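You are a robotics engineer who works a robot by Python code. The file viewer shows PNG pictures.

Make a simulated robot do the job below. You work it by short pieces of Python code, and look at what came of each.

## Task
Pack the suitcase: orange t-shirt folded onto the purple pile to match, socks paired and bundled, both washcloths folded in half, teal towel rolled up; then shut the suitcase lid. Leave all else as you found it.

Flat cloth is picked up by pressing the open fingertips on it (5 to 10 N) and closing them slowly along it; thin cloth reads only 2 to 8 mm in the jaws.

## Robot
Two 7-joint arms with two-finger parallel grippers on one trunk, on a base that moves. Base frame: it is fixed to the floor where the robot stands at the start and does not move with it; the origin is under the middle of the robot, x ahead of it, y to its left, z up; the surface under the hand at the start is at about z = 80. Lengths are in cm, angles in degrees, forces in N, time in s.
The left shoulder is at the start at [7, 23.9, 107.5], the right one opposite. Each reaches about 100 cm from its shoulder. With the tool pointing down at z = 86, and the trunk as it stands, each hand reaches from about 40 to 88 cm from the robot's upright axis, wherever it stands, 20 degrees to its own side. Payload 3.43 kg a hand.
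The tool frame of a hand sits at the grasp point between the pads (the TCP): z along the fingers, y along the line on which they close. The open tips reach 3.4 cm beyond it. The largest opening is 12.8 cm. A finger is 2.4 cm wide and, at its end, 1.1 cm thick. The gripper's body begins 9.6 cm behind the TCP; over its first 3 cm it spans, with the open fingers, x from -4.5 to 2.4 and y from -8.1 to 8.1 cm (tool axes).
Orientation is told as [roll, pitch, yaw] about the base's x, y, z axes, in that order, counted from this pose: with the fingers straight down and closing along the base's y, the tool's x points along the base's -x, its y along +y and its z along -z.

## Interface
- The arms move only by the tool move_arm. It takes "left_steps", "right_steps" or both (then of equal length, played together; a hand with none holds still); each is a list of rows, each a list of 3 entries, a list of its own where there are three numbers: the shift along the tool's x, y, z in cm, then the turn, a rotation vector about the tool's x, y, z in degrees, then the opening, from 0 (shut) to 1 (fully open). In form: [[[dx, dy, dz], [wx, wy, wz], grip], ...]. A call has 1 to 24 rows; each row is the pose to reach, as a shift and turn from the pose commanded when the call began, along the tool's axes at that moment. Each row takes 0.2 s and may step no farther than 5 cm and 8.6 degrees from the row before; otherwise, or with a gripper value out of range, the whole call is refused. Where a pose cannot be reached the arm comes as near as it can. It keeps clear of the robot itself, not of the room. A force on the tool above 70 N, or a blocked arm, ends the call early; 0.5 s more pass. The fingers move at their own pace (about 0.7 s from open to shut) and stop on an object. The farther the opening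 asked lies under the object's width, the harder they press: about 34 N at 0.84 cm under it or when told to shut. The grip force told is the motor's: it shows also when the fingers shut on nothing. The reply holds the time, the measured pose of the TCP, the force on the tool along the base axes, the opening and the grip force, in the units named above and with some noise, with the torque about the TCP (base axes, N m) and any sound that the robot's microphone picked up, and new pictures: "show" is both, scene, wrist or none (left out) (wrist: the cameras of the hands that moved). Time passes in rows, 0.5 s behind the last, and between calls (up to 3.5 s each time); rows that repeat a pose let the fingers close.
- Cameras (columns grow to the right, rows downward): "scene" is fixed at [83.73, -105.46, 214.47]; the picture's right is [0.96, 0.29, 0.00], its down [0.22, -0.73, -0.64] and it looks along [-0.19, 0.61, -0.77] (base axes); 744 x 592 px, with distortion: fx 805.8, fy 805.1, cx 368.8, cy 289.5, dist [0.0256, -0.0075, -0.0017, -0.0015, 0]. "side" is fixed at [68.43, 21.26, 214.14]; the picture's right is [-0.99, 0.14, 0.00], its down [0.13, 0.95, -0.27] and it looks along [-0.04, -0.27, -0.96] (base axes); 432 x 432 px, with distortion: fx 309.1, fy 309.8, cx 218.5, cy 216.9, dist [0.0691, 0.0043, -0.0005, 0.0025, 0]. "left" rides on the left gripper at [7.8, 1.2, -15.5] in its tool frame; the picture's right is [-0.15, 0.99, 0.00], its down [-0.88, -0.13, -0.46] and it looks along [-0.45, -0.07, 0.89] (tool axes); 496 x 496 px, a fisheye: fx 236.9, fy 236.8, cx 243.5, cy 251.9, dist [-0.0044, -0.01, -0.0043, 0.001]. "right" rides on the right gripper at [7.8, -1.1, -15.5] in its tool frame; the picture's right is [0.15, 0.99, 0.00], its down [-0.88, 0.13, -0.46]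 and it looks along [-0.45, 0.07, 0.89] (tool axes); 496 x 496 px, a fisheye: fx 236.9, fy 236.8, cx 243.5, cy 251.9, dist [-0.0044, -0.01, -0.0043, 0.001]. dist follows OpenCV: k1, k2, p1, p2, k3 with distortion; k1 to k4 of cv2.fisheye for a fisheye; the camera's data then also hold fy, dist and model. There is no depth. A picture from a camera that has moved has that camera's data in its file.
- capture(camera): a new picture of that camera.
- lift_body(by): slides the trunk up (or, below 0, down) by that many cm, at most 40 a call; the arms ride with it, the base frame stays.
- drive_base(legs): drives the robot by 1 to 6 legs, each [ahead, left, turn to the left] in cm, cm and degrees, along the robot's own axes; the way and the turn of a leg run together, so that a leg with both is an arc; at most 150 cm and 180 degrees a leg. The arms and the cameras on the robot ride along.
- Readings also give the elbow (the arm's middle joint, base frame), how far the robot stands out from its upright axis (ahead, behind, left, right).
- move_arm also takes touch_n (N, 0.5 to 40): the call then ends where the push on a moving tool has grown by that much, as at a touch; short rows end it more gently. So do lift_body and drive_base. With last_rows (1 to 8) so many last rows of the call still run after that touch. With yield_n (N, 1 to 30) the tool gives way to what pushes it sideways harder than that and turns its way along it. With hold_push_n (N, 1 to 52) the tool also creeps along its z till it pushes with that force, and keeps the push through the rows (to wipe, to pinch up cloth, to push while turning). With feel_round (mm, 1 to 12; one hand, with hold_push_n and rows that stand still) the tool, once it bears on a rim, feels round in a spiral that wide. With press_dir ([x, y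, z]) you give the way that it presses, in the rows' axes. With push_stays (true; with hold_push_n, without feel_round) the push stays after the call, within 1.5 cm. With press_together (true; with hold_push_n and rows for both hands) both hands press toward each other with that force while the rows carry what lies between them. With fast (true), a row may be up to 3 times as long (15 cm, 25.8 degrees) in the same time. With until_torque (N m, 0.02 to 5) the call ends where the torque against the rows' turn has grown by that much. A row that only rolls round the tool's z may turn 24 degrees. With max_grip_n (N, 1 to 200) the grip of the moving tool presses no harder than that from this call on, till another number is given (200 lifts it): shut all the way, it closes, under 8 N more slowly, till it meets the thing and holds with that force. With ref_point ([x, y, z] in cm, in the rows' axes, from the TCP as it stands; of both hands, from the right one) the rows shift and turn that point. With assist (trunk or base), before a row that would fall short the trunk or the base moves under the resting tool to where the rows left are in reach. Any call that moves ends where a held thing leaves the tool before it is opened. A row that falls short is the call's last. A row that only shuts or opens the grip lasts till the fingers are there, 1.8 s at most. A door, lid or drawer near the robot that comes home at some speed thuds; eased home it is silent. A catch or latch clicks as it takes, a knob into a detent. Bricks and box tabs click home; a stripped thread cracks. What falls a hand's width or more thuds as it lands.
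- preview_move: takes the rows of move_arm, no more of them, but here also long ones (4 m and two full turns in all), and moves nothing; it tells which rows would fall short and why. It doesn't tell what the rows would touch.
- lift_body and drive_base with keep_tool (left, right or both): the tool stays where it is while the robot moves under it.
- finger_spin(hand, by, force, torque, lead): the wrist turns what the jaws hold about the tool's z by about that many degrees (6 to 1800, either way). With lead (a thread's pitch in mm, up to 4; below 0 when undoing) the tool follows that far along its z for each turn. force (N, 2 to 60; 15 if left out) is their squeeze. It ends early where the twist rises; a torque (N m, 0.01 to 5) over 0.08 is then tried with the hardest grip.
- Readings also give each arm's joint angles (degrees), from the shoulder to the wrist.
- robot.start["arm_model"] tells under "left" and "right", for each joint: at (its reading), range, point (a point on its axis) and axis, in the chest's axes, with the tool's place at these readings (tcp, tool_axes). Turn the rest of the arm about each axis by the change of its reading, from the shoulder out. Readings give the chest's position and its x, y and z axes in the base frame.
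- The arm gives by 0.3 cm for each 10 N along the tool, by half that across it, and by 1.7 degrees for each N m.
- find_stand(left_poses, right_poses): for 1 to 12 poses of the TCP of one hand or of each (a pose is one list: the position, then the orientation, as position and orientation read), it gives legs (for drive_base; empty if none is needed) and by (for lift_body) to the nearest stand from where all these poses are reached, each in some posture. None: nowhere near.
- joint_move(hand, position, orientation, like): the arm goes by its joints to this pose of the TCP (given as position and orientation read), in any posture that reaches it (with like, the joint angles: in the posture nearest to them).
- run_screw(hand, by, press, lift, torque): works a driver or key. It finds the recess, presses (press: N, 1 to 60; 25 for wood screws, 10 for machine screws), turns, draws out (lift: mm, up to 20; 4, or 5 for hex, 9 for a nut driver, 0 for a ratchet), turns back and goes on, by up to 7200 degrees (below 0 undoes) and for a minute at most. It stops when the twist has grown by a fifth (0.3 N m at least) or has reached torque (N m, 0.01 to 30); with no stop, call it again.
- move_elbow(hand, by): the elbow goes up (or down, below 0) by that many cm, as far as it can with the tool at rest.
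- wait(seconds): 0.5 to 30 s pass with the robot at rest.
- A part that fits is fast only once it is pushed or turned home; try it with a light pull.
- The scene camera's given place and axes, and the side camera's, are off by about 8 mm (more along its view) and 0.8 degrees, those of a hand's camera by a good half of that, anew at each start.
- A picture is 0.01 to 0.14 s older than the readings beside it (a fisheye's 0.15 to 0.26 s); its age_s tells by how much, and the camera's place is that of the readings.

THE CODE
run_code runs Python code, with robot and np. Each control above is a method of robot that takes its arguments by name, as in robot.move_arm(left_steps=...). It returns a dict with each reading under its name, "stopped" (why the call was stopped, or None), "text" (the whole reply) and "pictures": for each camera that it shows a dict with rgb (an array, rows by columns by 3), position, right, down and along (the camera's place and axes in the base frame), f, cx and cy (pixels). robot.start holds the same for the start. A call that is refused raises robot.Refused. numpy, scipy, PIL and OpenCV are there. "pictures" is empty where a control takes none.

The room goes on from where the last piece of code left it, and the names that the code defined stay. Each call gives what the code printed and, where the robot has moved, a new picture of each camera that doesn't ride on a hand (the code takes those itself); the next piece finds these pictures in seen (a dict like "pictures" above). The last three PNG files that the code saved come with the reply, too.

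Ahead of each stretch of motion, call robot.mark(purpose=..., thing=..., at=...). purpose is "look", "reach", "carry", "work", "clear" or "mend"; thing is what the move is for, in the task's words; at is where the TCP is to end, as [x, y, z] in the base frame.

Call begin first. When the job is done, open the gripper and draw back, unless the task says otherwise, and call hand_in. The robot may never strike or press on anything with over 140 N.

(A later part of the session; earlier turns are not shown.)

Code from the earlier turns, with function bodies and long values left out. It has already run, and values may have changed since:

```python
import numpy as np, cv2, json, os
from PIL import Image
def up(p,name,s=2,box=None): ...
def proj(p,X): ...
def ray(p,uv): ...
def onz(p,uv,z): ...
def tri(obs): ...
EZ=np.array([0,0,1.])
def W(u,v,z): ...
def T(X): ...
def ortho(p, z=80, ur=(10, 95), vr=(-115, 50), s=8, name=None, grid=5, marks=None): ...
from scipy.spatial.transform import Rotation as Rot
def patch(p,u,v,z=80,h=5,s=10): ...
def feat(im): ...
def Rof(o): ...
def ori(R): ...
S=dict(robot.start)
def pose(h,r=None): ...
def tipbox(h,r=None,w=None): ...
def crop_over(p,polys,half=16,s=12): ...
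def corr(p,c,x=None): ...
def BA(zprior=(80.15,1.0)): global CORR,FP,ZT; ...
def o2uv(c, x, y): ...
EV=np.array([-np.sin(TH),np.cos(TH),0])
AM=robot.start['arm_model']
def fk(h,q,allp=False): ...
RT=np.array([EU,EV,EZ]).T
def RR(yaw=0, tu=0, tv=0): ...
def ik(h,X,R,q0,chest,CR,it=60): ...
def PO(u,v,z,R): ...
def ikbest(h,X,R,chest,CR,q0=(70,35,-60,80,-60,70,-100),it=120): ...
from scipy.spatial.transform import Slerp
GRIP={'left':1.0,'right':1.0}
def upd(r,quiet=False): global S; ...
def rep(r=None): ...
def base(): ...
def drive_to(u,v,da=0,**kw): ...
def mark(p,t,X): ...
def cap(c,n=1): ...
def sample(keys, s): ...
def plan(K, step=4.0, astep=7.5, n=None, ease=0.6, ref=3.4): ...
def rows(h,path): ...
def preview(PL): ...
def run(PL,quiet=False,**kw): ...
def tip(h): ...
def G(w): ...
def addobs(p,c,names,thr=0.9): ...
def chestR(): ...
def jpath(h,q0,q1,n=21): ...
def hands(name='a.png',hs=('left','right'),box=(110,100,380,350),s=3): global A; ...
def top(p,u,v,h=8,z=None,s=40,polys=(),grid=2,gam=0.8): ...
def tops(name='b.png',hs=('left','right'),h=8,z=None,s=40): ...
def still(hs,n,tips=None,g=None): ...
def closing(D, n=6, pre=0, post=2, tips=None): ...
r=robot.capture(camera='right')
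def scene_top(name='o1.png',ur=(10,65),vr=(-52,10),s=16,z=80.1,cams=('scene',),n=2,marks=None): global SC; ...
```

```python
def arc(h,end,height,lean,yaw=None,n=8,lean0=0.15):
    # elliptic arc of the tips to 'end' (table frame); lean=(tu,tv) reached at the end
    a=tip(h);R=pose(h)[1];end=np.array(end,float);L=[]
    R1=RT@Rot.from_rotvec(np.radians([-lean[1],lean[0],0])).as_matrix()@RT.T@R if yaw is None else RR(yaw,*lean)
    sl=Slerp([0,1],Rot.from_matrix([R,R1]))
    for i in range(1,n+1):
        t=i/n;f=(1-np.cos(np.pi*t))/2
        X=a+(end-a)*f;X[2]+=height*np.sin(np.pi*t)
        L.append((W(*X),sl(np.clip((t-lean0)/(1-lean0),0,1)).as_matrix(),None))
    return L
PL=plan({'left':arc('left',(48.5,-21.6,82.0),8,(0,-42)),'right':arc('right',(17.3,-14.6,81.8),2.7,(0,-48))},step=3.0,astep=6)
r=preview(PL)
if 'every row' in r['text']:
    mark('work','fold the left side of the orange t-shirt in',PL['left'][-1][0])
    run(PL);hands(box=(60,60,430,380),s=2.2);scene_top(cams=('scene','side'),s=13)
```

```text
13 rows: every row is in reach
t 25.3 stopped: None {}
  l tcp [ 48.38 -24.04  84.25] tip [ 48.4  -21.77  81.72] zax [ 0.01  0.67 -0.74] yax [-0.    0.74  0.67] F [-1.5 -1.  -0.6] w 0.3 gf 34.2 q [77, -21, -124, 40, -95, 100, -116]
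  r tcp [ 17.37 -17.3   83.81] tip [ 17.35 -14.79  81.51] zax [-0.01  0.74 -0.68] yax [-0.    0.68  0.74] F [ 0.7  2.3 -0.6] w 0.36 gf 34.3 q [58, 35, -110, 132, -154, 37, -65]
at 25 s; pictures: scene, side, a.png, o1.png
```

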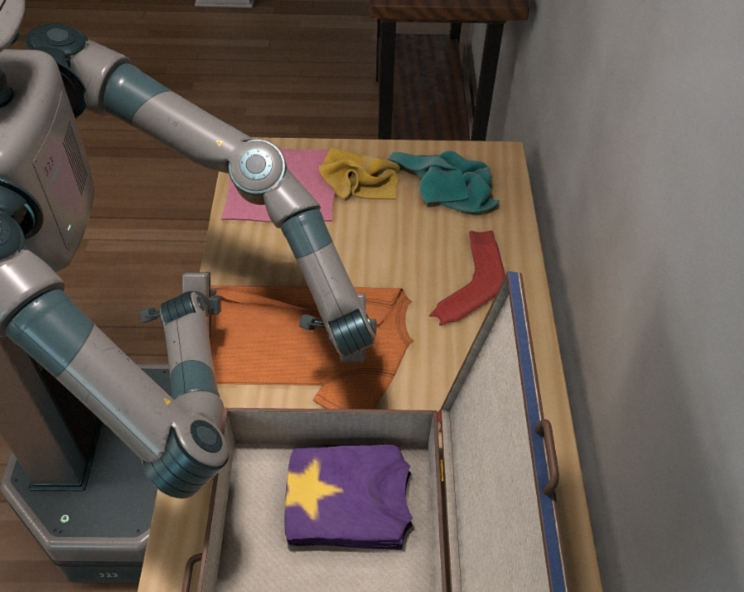

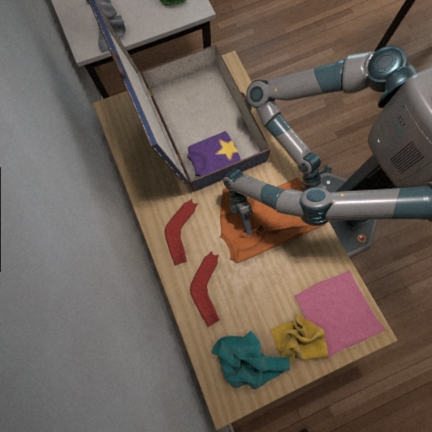

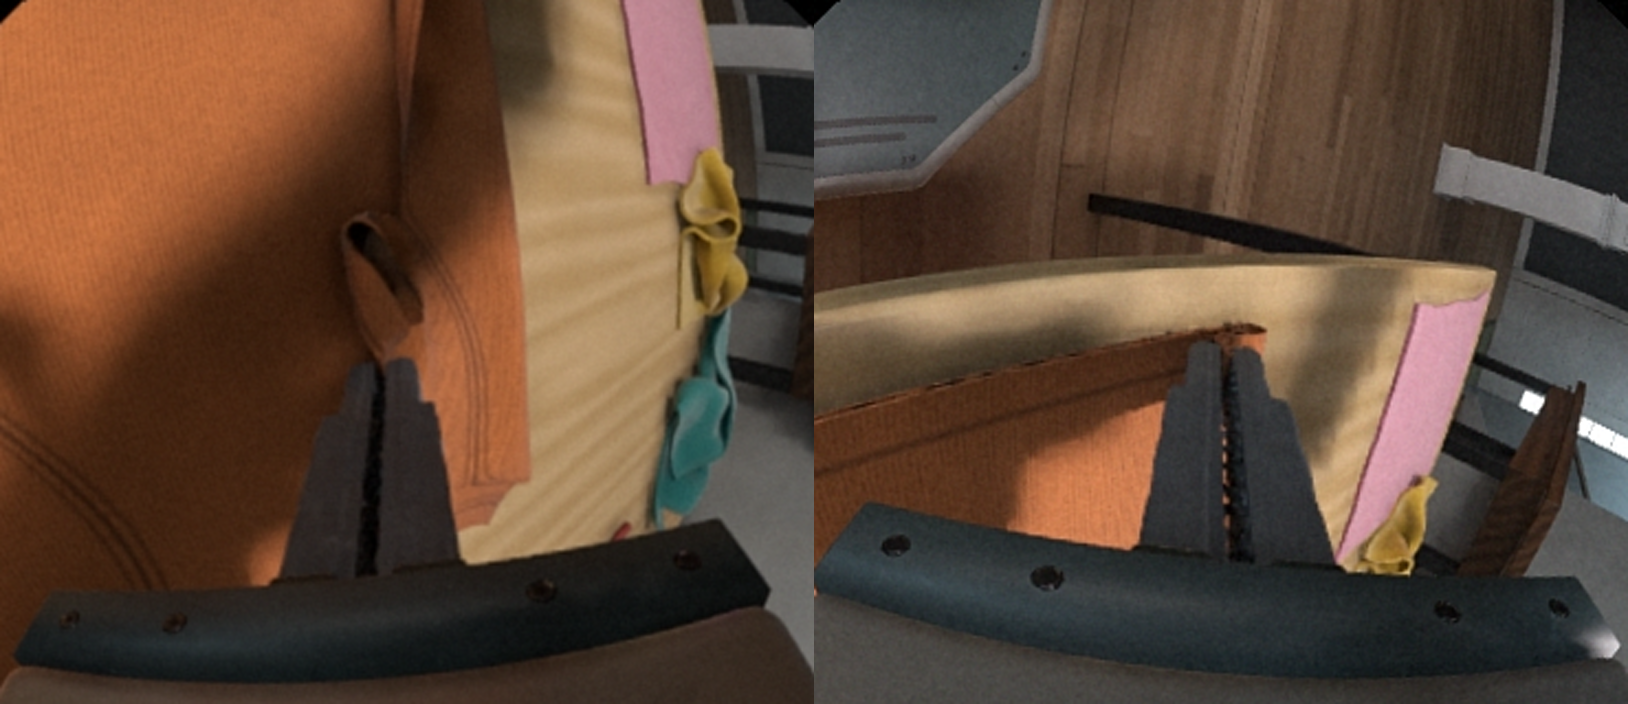

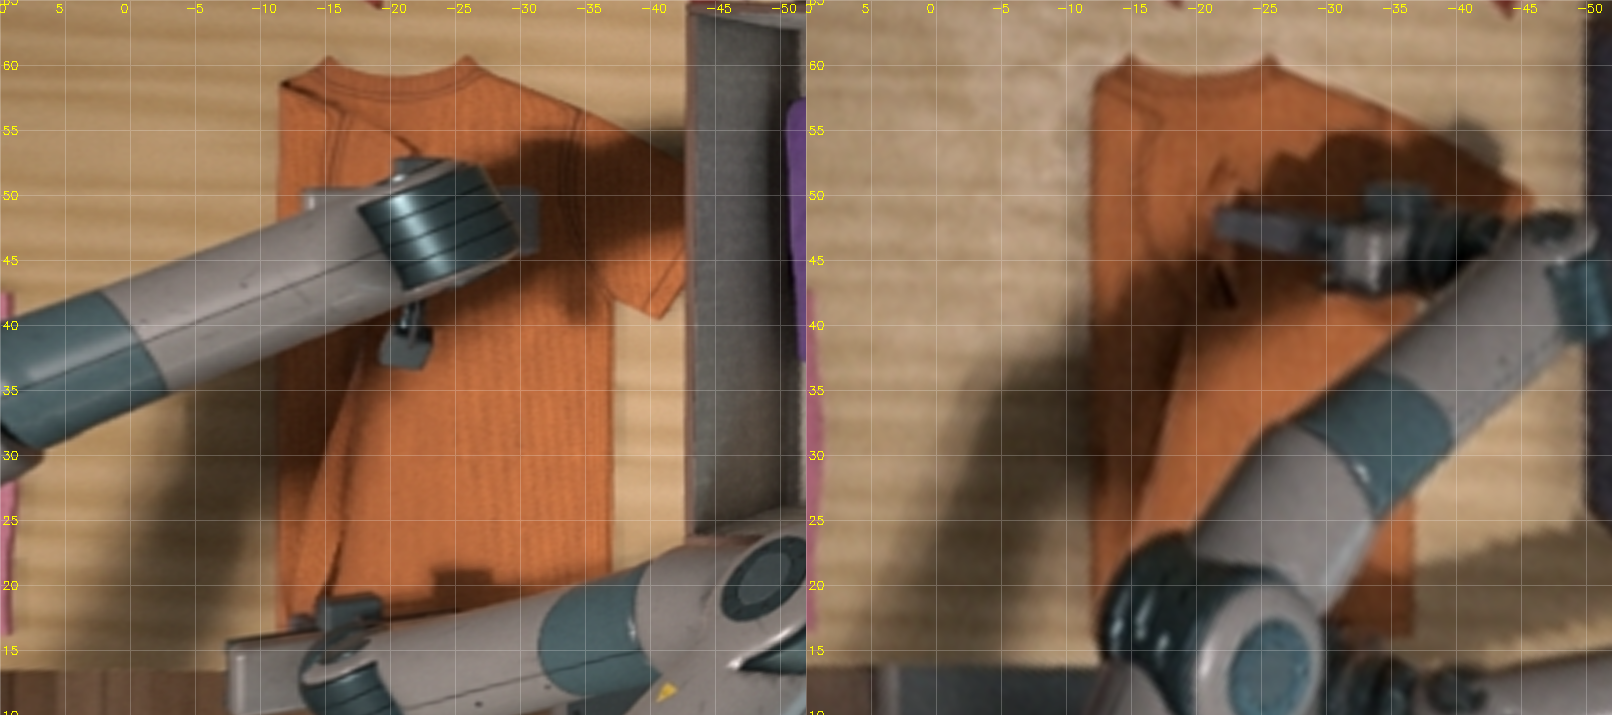

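```python
print('elbows',T(np.array(S['left_elbow'])),T(np.array(S['right_elbow'])))
PL=plan({'left':[(W(48.4,-22.2,82.2),None,G(2.2)),(W(48.4,-24.5,82.6),RR(0,0,-36),G(3)),(W(46,-25,88),RR(0,0,-15),G(3)),(W(39,-18,95),RR(),G(3))],
         'right':[(W(17.35,-15.2,82.1),None,G(2.2)),(W(17.35,-17.5,82.5),RR(0,0,-44),G(3)),(W(17.5,-23,88),RR(0,0,-25),G(3)),(W(22,-38,97),RR(0,0,-8),G(3))]},step=3.5,astep=7)
for h in PL:
    p,R=pose(h); PL[h]=[(p+0.1*EZ,R,G(1.4)),(p+0.3*EZ-0.2*EV,R,G(2.2))]+[(a,b,max(g,G(2.2))) for a,b,g in PL[h]]
r=preview(PL)
if 'every row' in r['text']:
    mark('clear','orange t-shirt',PL['left'][-1][0])
    run(PL);scene_top(cams=('scene','side'),s=13);hands(box=(60,60,430,380),s=2.2)
```

```text
elbows [ 30.57127007 -14.76134975 117.        ] [ 23.49020753 -66.99417997 107.        ]
14 rows: right hand would fall short: row 8, 9, 10, 11, 12, 13, 14 (row 8: joint 4 at its end (1 is at the shoulder); short by 2.0 cm and 4.0 degrees; the last pose is in reach with the trunk moved by 10.0 cm; with assist the robot looks for a place from which the rows are in reach)
at 25 s; pictures: scene, side
```

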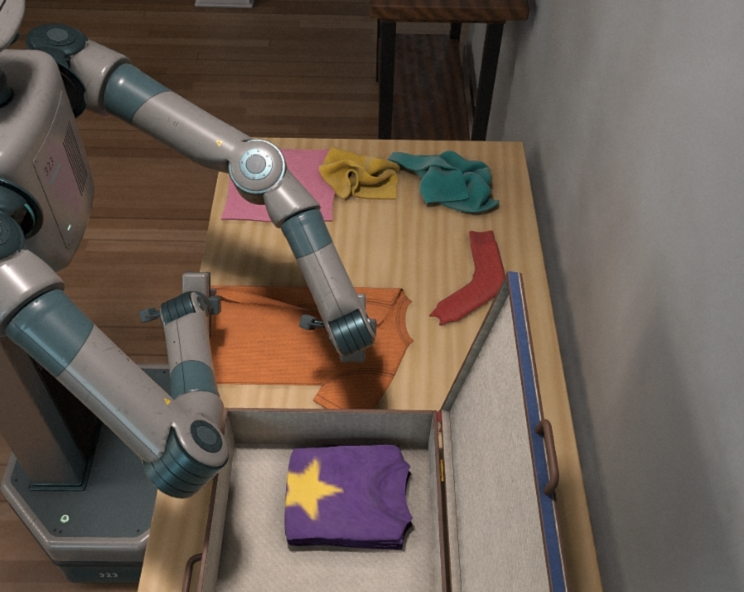

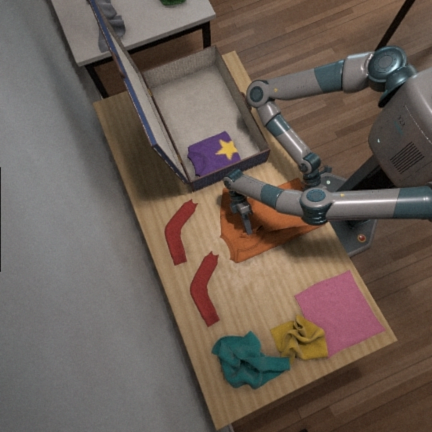

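```python
LIDA=100.7
def boxd(X,lo,hi):
    d=np.maximum(np.maximum(np.array(lo)-X,X-np.array(hi)),0);return np.linalg.norm(d,axis=-1)
def room(X):
    # X in table frame; distances to things
    D={}
    w=[((25.7,-50.9,80),(63.5,-49.9,91.7)),((25.7,-109.6,80),(63.5,-108.6,91.7)),((25.7,-109.6,80),(26.7,-49.9,91.7)),((62.5,-109.6,80),(63.5,-49.9,91.7))]
    D['case']=np.min([boxd(X,*b) for b in w],0)
    a=np.radians(LIDA);e1=np.array([-np.cos(a),0,np.sin(a)]);e2=np.array([np.sin(a),0,np.cos(a)])
    Y=X-[63.8,0,92.2];Y=np.stack([Y@e1,Y[...,1],Y@e2],-1)
    D['lid']=boxd(Y,(0,-109.6,0),(37.8,-49.7,2.2))
    D['wall']=93-X[...,0];D['table']=boxd(X,(13.4,-112.5,76),(91,40,80))
    return D
def armpts(h,p,R,pp,g):
    L=[]
    for a,b,r,nm in[(pp[1],pp[3],6.5,'upper'),(pp[3],pp[5],5.5,'fore'),(pp[5],p-13*R[:,2],4.8,'wrist')]:
        for t in np.linspace(0,1,8): L.append((a+(b-a)*t,r,nm))
    for x in(-4.5,2.4):
        for y in np.linspace(-8.1,8.1,5):
            for z in(-9.6,-12.6): L.append((p+R@[x,y,z],0,'body'))
    L.append((p+R@[8.3,1.2 if h=='left' else -1.1,-16.5],2.5,'cam'))
    for sg in(-1,1):
        for z in(-9,-6,-3,0): L.append((p+R@[0,sg*(g*6.4+0.9),z],1.3,'finger'))
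    return L
def check(PL,show=6,q0=None,ch=None,CR=None):
    ch=np.array(S['chest position']) if ch is None else ch;CR=chestR() if CR is None else CR;res={};AP={}
    for h,path in PL.items():
        q=np.array(S[h+'_joint angles'] if q0 is None else q0[h]);best={};emax=0;AP[h]=[];mgm=(99,0)
        for i,(p,R,g) in enumerate(path):
            q,e,pp=ik(h,p,R,q,ch,CR,25);emax=max(emax,e)
            rg=np.array(AM[h]['range']);mg=np.minimum(q-rg[:,0],rg[:,1]-q);mgm=min(mgm,(round(mg.min()),mg.argmin()+1))
            L=armpts(h,p,R,pp,g);X=T(np.array([l[0] for l in L]));r=np.array([l[1] for l in L]);AP[h].append((X,r))
            for k,d in room(X).items():
                d=d-r
                if k=='table': d=np.where([l[2]=='finger' for l in L],99,d)
                j=d.argmin()
                if d[j]<best.get(k,(99,))[0]: best[k]=(round(float(d[j]),1),L[j][2],i)
        print(' chk',h,'ikerr %.1f'%emax,'margin',mgm,{k:v for k,v in best.items() if v[0]<show},'qend',q.round().astype(int).tolist());res[h]=q
    if len(PL)==2:
        d=[(np.linalg.norm(a[0][:,None]-b[0][None],axis=2)-a[1][:,None]-b[1][None]).min() for a,b in zip(AP['left'],AP['right'])]
        print(' chk arms apart',round(min(d),1),'row',int(np.argmin(d)))
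    return res
def okay(PL):
    check(PL);return 'every row' in preview(PL)['text']
PL=plan({'left':[(W(48.4,-22.2,82.2),None,G(2.2)),(W(48.4,-24.5,82.6),RR(0,0,-36),G(3)),(W(47,-24,87),RR(0,0,-15),G(3)),(W(42,-14,92),RR(),G(3))],
         'right':[(W(17.35,-15.2,82.1),None,G(2.2)),(W(17.35,-17.5,82.5),RR(0,0,-42),G(3)),(W(19.5,-22,86),RR(0,0,-15),G(3)),(W(29,-36,89),RR(0,0,0),G(3))]},step=3.5,astep=7)
for h in PL:
    p,R=pose(h); PL[h]=[(p+0.1*EZ,R,G(1.4)),(p+0.3*EZ-0.2*EV,R,G(2.2))]+[(a,b,max(g,G(2.2))) for a,b,g in PL[h]]
if okay(PL):
    mark('clear','orange t-shirt',PL['left'][-1][0])
    run(PL);scene_top(cams=('scene','side'),s=13);hands(box=(60,60,430,380),s=2.2)
```

```text
chk left ikerr 0.0 margin (2, np.int64(2)) {} qend [96, 23, -112, 105, -89, 70, -99]
 chk right ikerr 0.0 margin (5, np.int64(4)) {'table': (4.4, 'body', 0)} qend [97, 34, -121, 131, -104, 66, -82]
 chk arms apart 6.9 row 10
14 rows: every row is in reach
t 29.8 stopped: None {}
  l tcp [ 42.03 -13.96  95.37] tip [ 42.02 -13.96  91.97] zax [-0.  0. -1.] yax [-0.  1.  0.] F [ 0.1 -0.7 -0.2] w 3.0 gf 0.0 q [91, 24, -105, 105, -93, 76, -99]
  r tcp [ 28.87 -36.04  92.35] tip [ 28.87 -36.02  88.95] zax [ 0.    0.01 -1.  ] yax [0.   1.   0.01] F [-0.1  0.3 -0.1] w 2.97 gf 0.0 q [89, 38, -111, 132, -105, 74, -84]
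at 30 s; pictures: scene, side, o1.png, a.png
```

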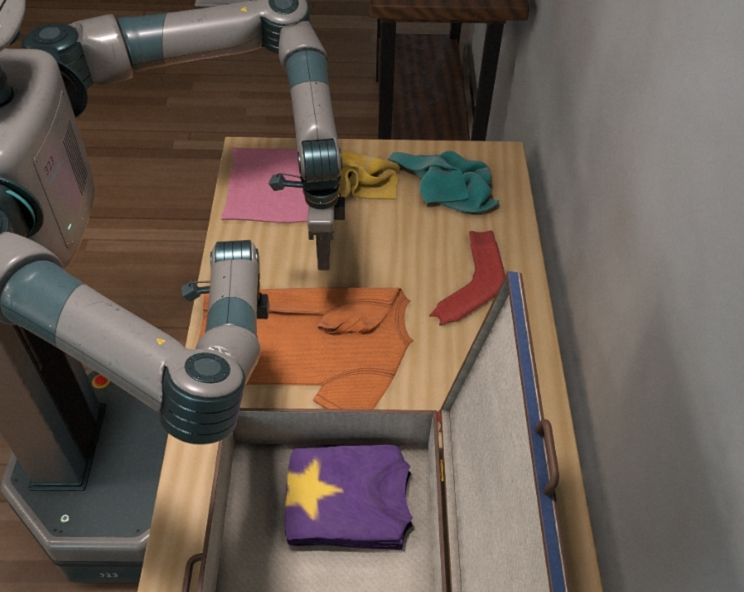

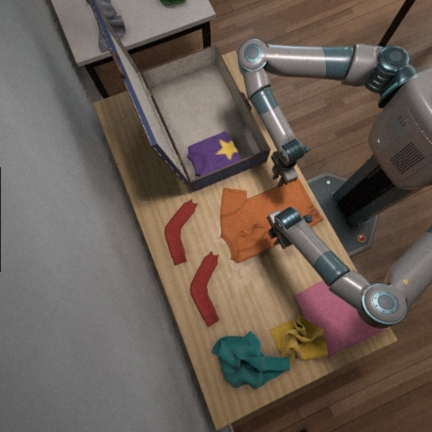

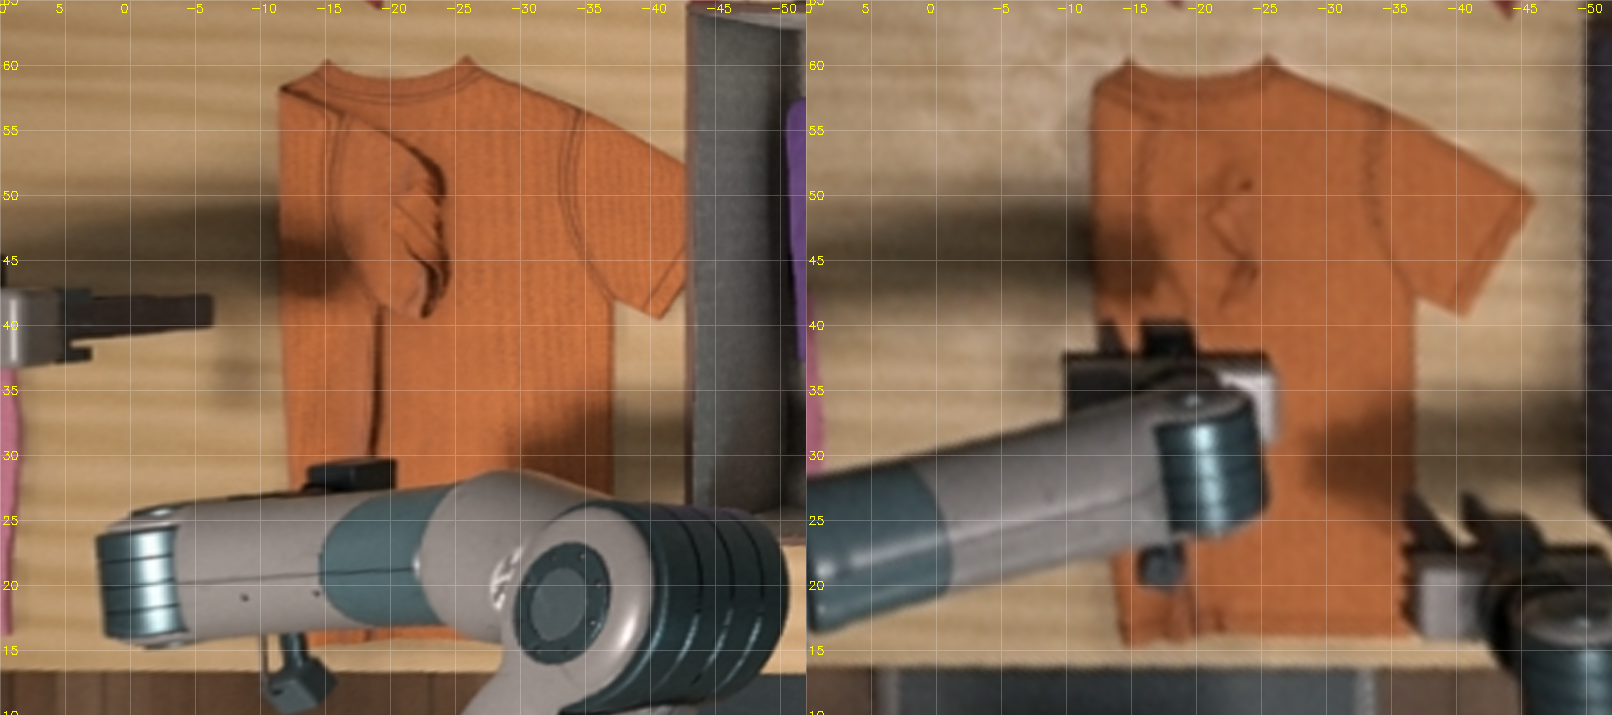

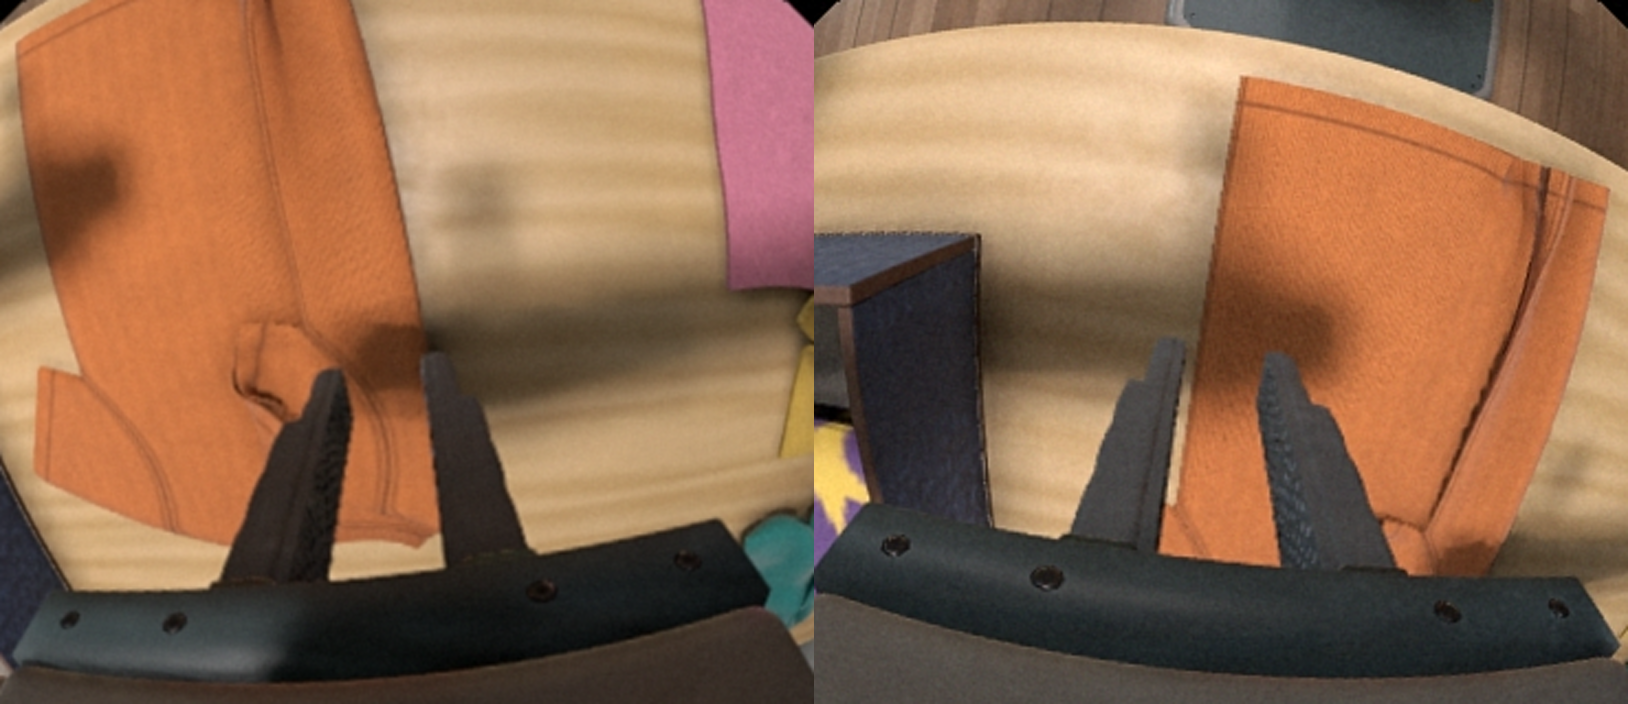

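```python
A={c:cap(c,3) for c in('left','right')}
Image.fromarray(np.hstack([top(A['right'],24,-24,14,80.2,28),top(A['left'],46,-22,14,80.2,28)])).save('b.png')
```

```text
at 30 s; pictures: b.png
```

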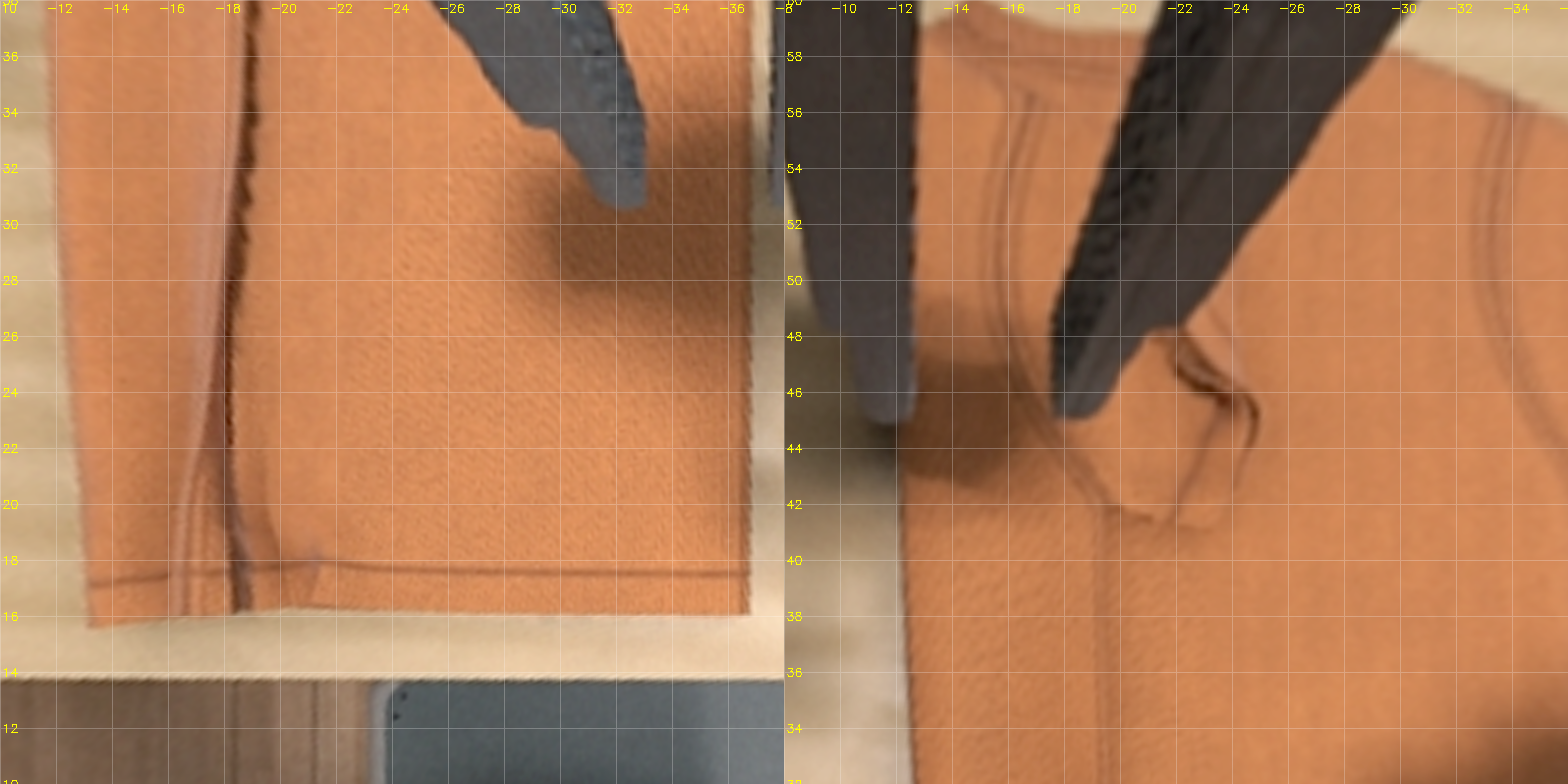

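```python
PL=plan({'left':[(W(22,-28,88),RR(),G(2.5)),(W(17.3,-35.05,80.9),RR(),G(2.5))],'right':[(W(46,-42,87),RR(8),G(2.7)),(W(49.1,-43.8,80.9),RR(10),G(2.7))]})
if okay(PL):
    mark('reach','orange t-shirt, right sleeve and hem corner',PL['right'][-1][0])
    run(PL);A={c:cap(c) for c in('left','right')};tops(z=80.25,h=6,s=50)
```

```text
chk left ikerr 0.0 margin (14, np.int64(2)) {} qend [77, -9, -112, 111, -110, 77, -55]
 chk right ikerr 0.0 margin (15, np.int64(4)) {'case': (2.2, 'body', 10)} qend [84, 36, -111, 89, -95, 65, -134]
 chk arms apart 2.9 row 3
11 rows: every row is in reach
t 33.1 stopped: None {}
  l tcp [ 17.26 -35.18  84.31] tip [ 17.26 -35.17  80.91] zax [-0.  0. -1.] yax [-0.  1.  0.] F [-0.3 -0.3 -0.7] w 2.69 gf 0.0 q [76, -9, -112, 112, -110, 78, -54]
  r tcp [ 49.11 -43.81  84.32] tip [ 49.11 -43.83  80.92] zax [-0.   -0.01 -1.  ] yax [-0.17  0.98 -0.01] F [-0.   0.2  0.5] w 2.67 gf 0.1 q [84, 36, -110, 90, -96, 66, -133]
at 33 s; pictures: scene, side, b.png
```

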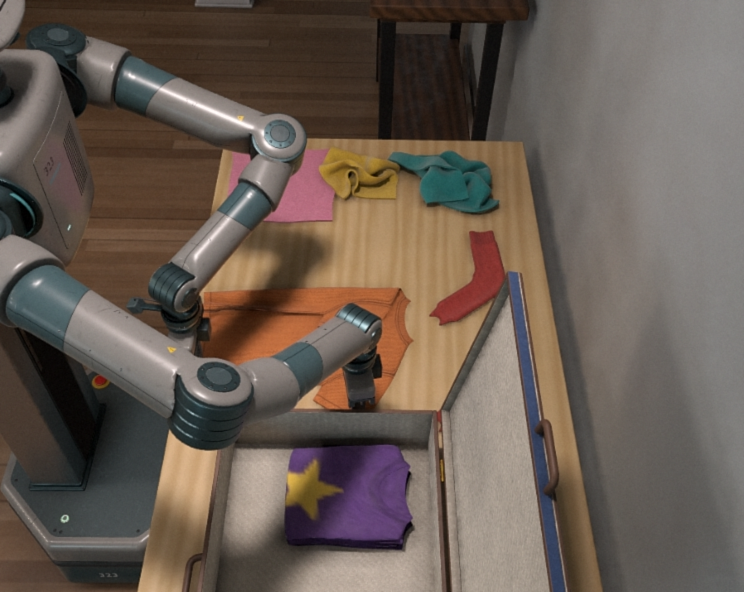

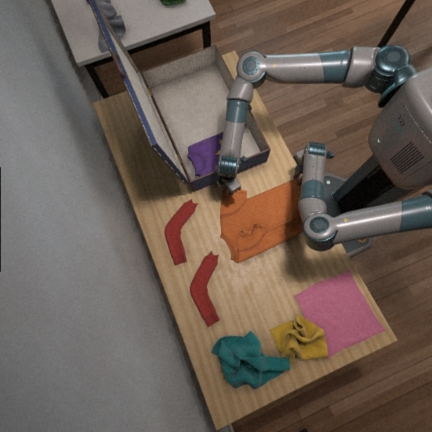

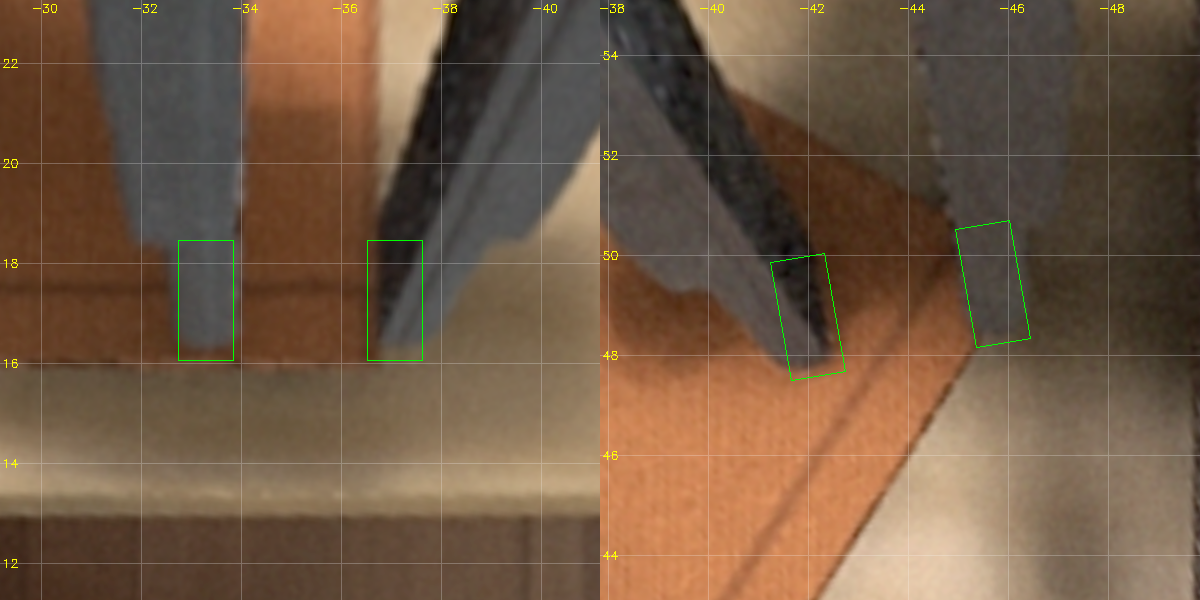

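```python
GRIP['left']=G(2.69)
mark('work','pinch up the orange t-shirt',W(49,-42.6,83.6))
yr=pose('right')[1][:,1]
r=run(closing({'left':EV,'right':yr},n=6,pre=4,post=3,tips={'left':W(17.2,-34.85,80.6),'right':W(49.1,-43.8,80.6)}),hold_push_n=7)
hands(box=(100,120,400,380),s=2.6)
```

```text
t 35.9 stopped: None {}
  l tcp [ 17.2  -33.67  83.66] tip [ 17.19 -33.69  80.26] zax [-0.   -0.01 -1.  ] yax [-0.    1.   -0.01] F [-0.2 -2.4  7.1] w 0.0 gf 26.5 q [76, -7, -113, 114, -112, 77, -54]
  r tcp [ 49.   -42.69  83.64] tip [ 48.99 -42.72  80.24] zax [-0.   -0.01 -1.  ] yax [-0.18  0.98 -0.01] F [ 0.6 -2.1  7.2] w 0.0 gf 26.1 q [83, 34, -110, 90, -97, 66, -132]
at 36 s; pictures: scene, side, a.png
```

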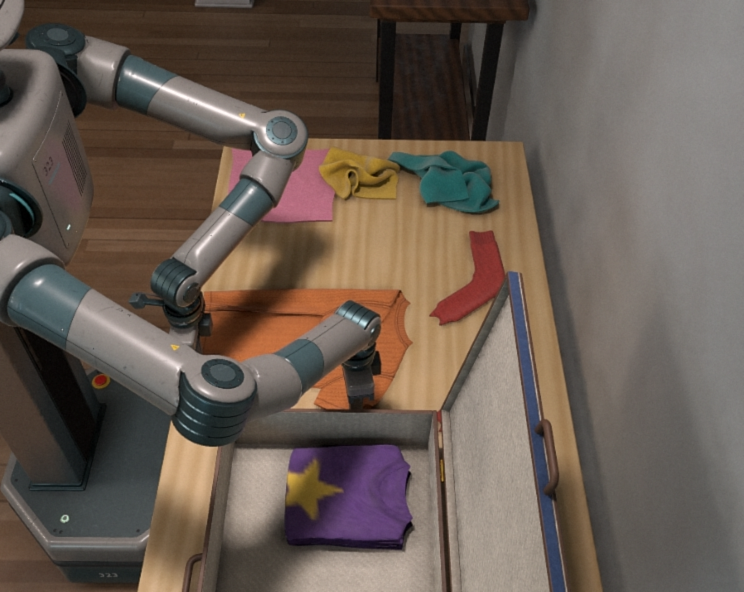

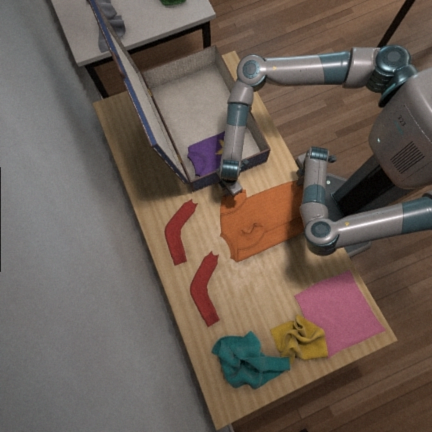

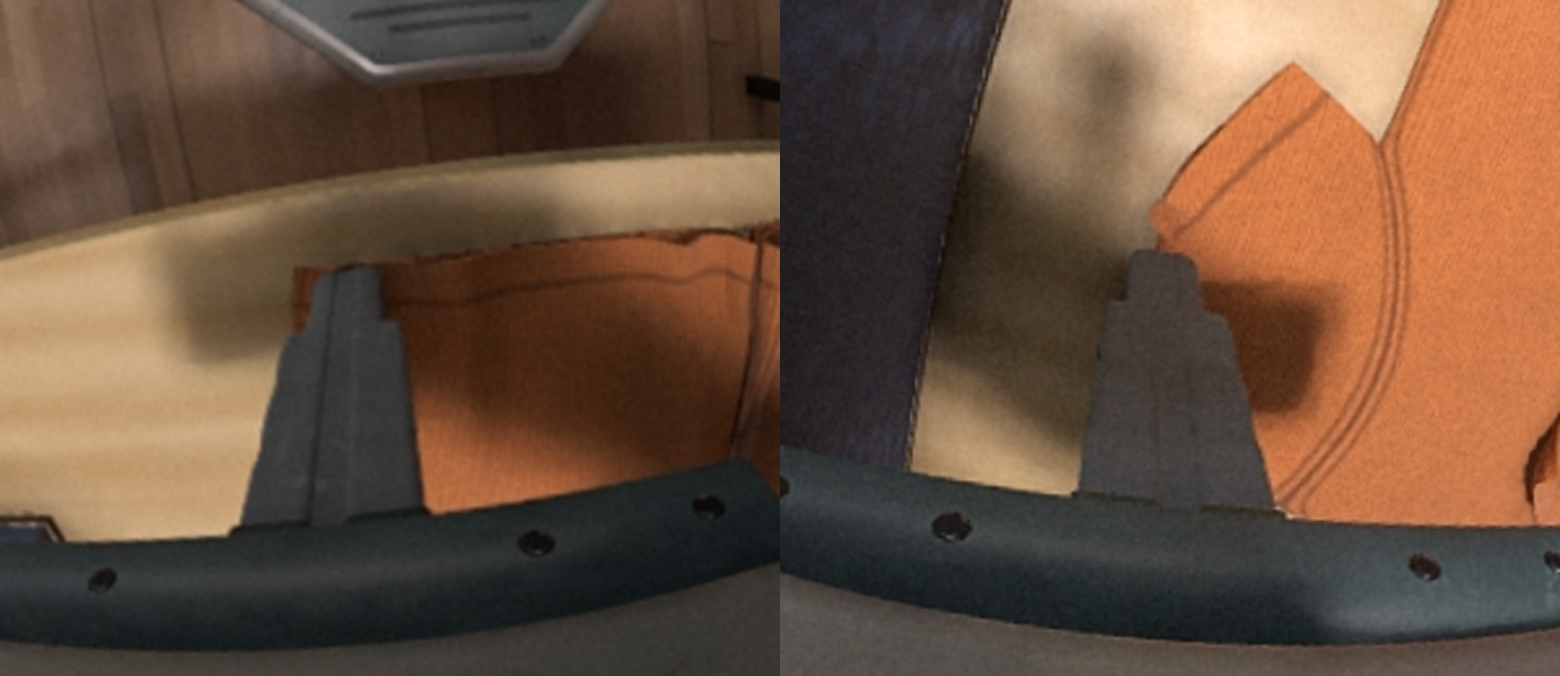

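```python
A={c:cap(c,3) for c in('left','right')};tops(z=80.25,h=7,s=50)
scene_top(cams=('scene','side'),s=13)
```

```text
at 36 s; pictures: b.png, o1.png
```

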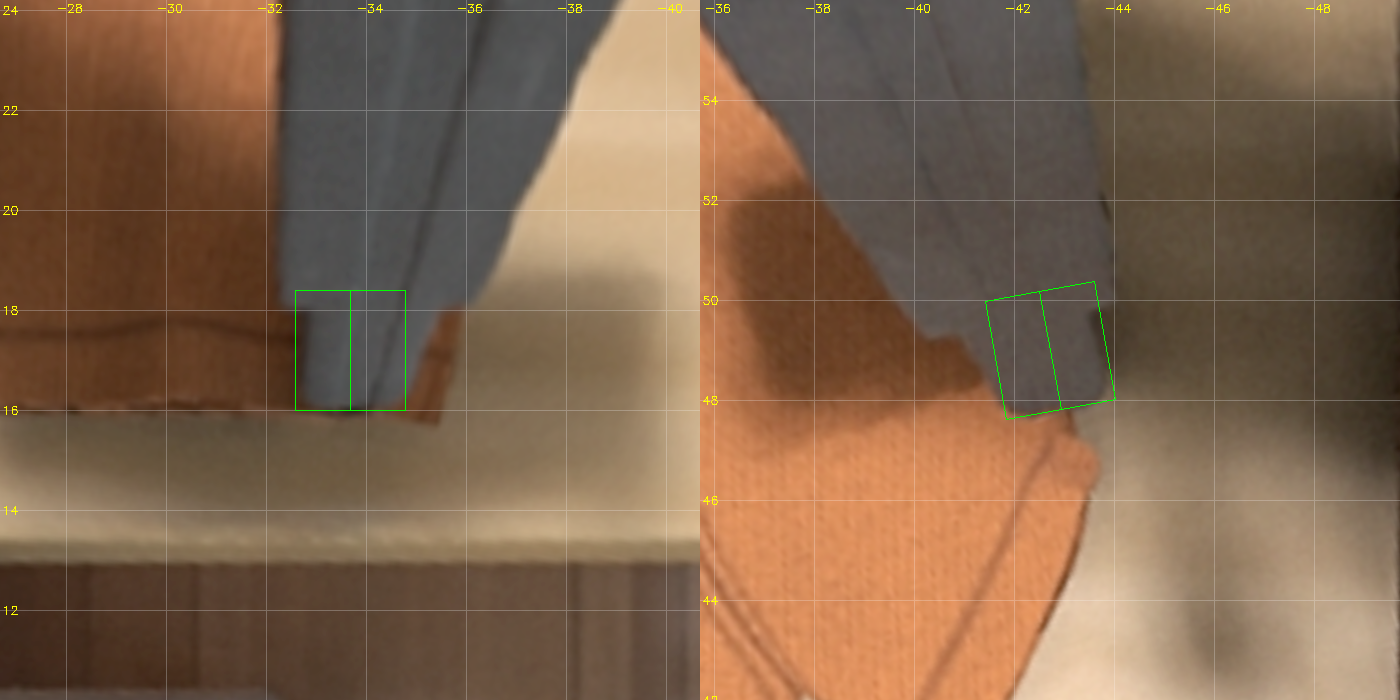

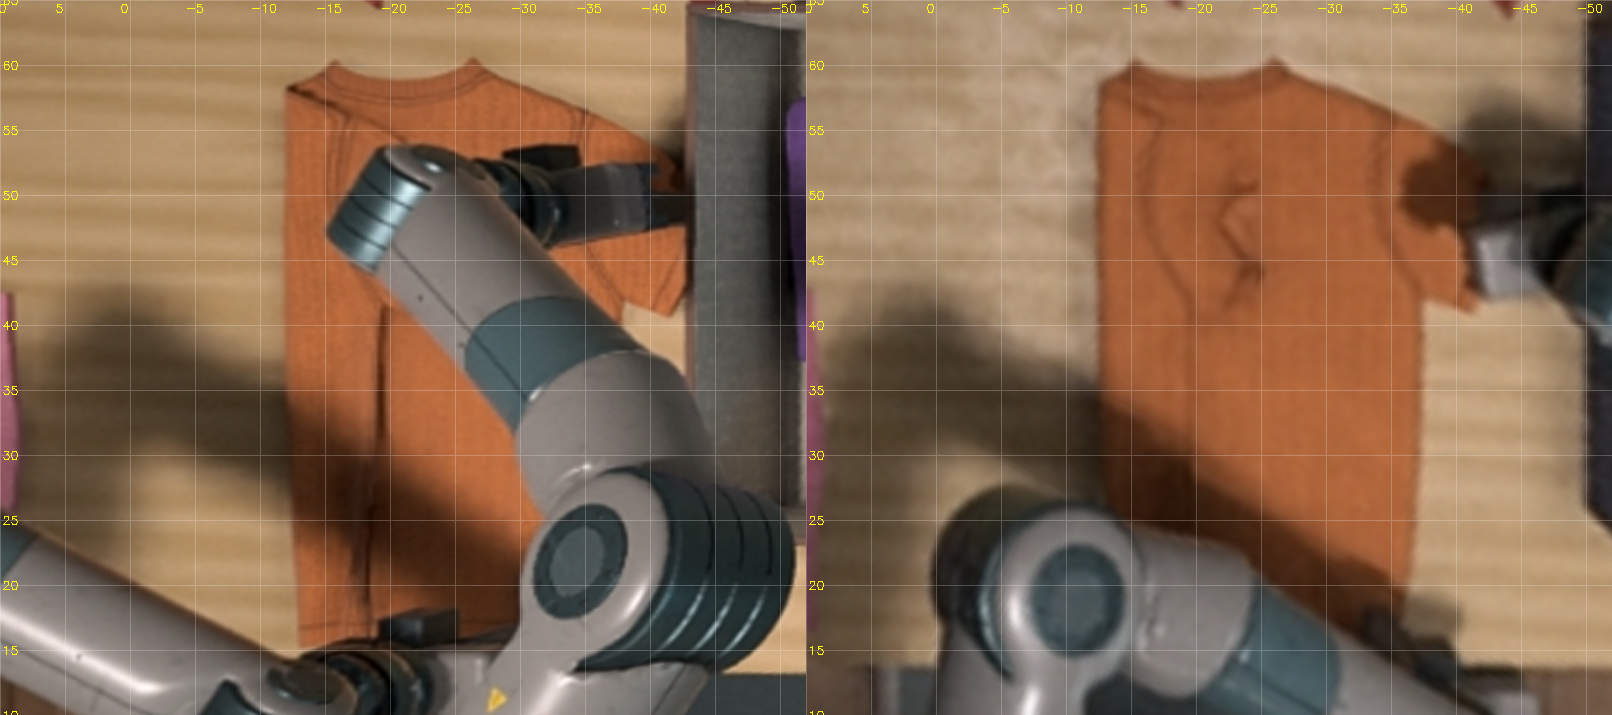

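```python
mark('mend','orange t-shirt, pinch again',W(48.7,-42.9,84.6))
PL=plan({'left':[(W(17.2,-33.7,81.6),None,G(0.5)),(W(17.2,-34.1,81.3),None,G(3.8))],'right':[(W(49,-42.7,81.6),None,G(0.5)),(W(48.8,-43.0,81.3),None,G(4))]},n=4)
for h in PL: PL[h].append(PL[h][-1])
run(PL);A={c:cap(c,2) for c in('left','right')};tops(z=80.25,h=7,s=50)
```

```text
t 37.2 stopped: None {}
  l tcp [ 17.2  -34.08  84.5 ] tip [ 17.19 -34.09  81.1 ] zax [-0. -0. -1.] yax [-0.  1. -0.] F [-0.  -0.5 -0.4] w 3.84 gf 0.1 q [77, -8, -112, 114, -111, 78, -54]
  r tcp [ 48.74 -42.94  84.45] tip [ 48.73 -42.93  81.05] zax [-0.  0. -1.] yax [-0.18  0.98  0.  ] F [0.3 0.3 0.1] w 4.01 gf 0.0 q [83, 35, -110, 91, -96, 66, -132]
at 37 s; pictures: scene, side, b.png
```

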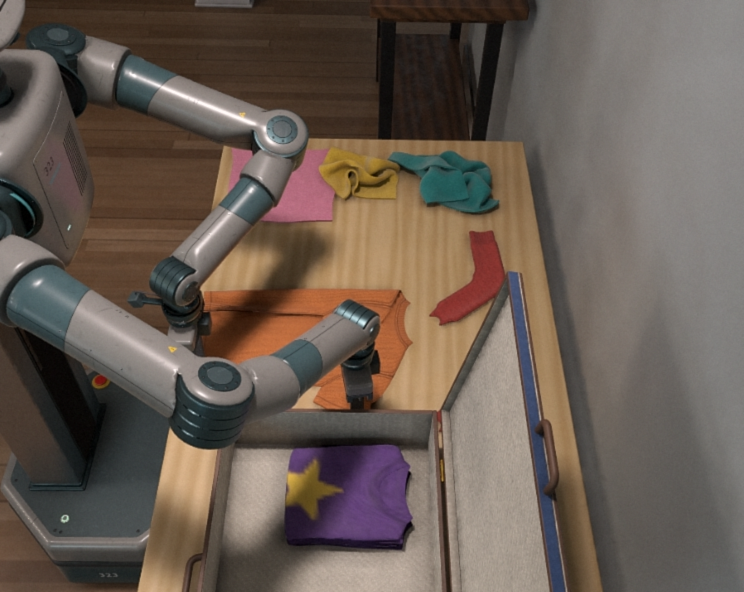

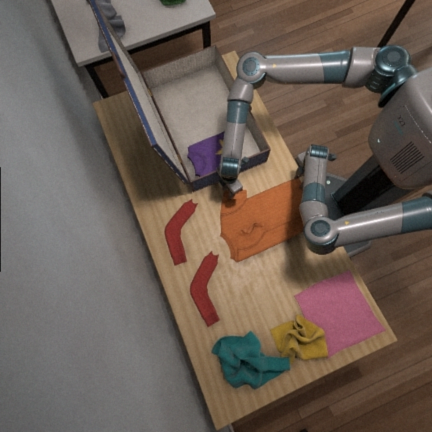

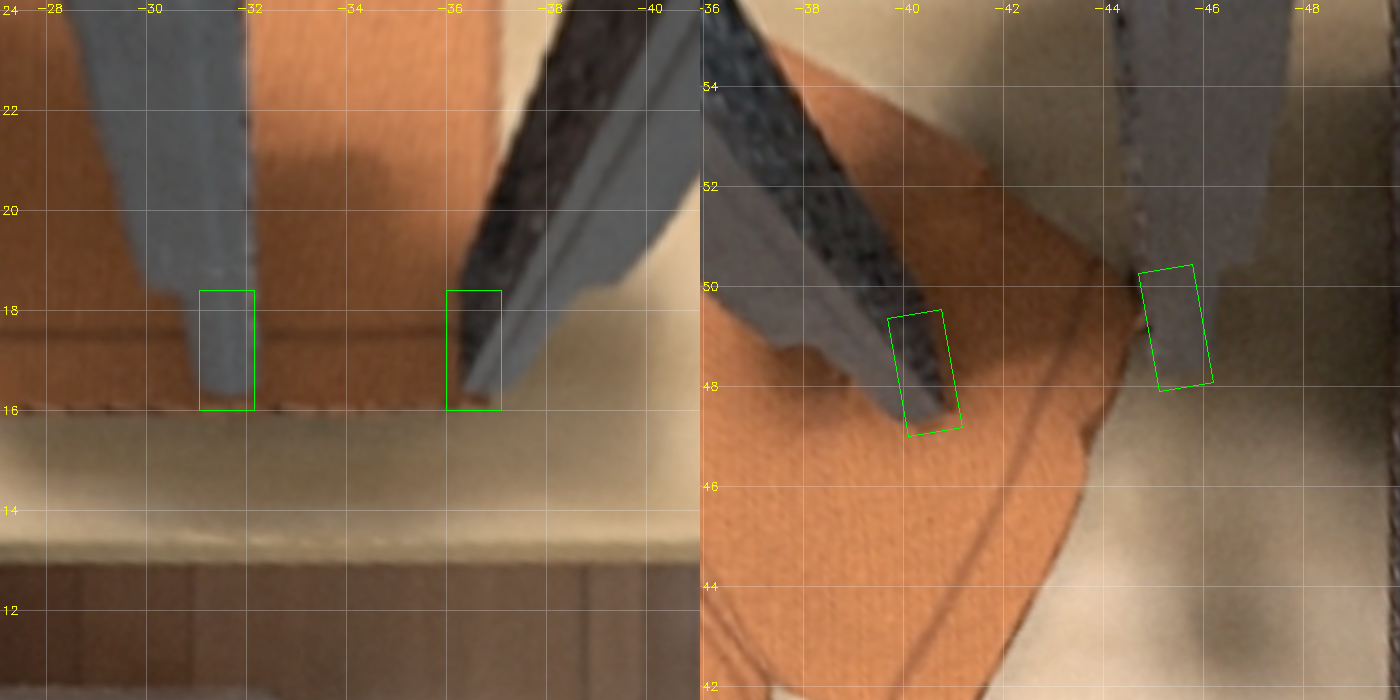

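```python
mark('mend','orange t-shirt, pinch again',W(48.3,-40.5,83.6))
yr=pose('right')[1][:,1]
r=run(closing({'left':EV*0.8,'right':yr*0.8},n=8,pre=4,post=3,tips={'left':W(17.2,-34.2,80.6),'right':W(48.7,-42.2,80.6)}),hold_push_n=7)
hands(box=(100,120,400,380),s=2.6)
```

```text
t 40.5 stopped: None {}
  l tcp [ 17.18 -32.85  83.66] tip [ 17.17 -32.86  80.26] zax [-0. -0. -1.] yax [ 0.  1. -0.] F [-0.9 -2.4  7.2] w 0.33 gf 34.0 q [76, -6, -113, 115, -112, 77, -54]
  r tcp [ 48.53 -40.8   83.62] tip [ 48.54 -40.81  80.22] zax [ 0. -0. -1.] yax [-0.17  0.98 -0.  ] F [ 1.2 -1.5  6.4] w 0.45 gf 5.6 q [82, 33, -110, 90, -98, 66, -130]
at 41 s; pictures: scene, side, a.png
```

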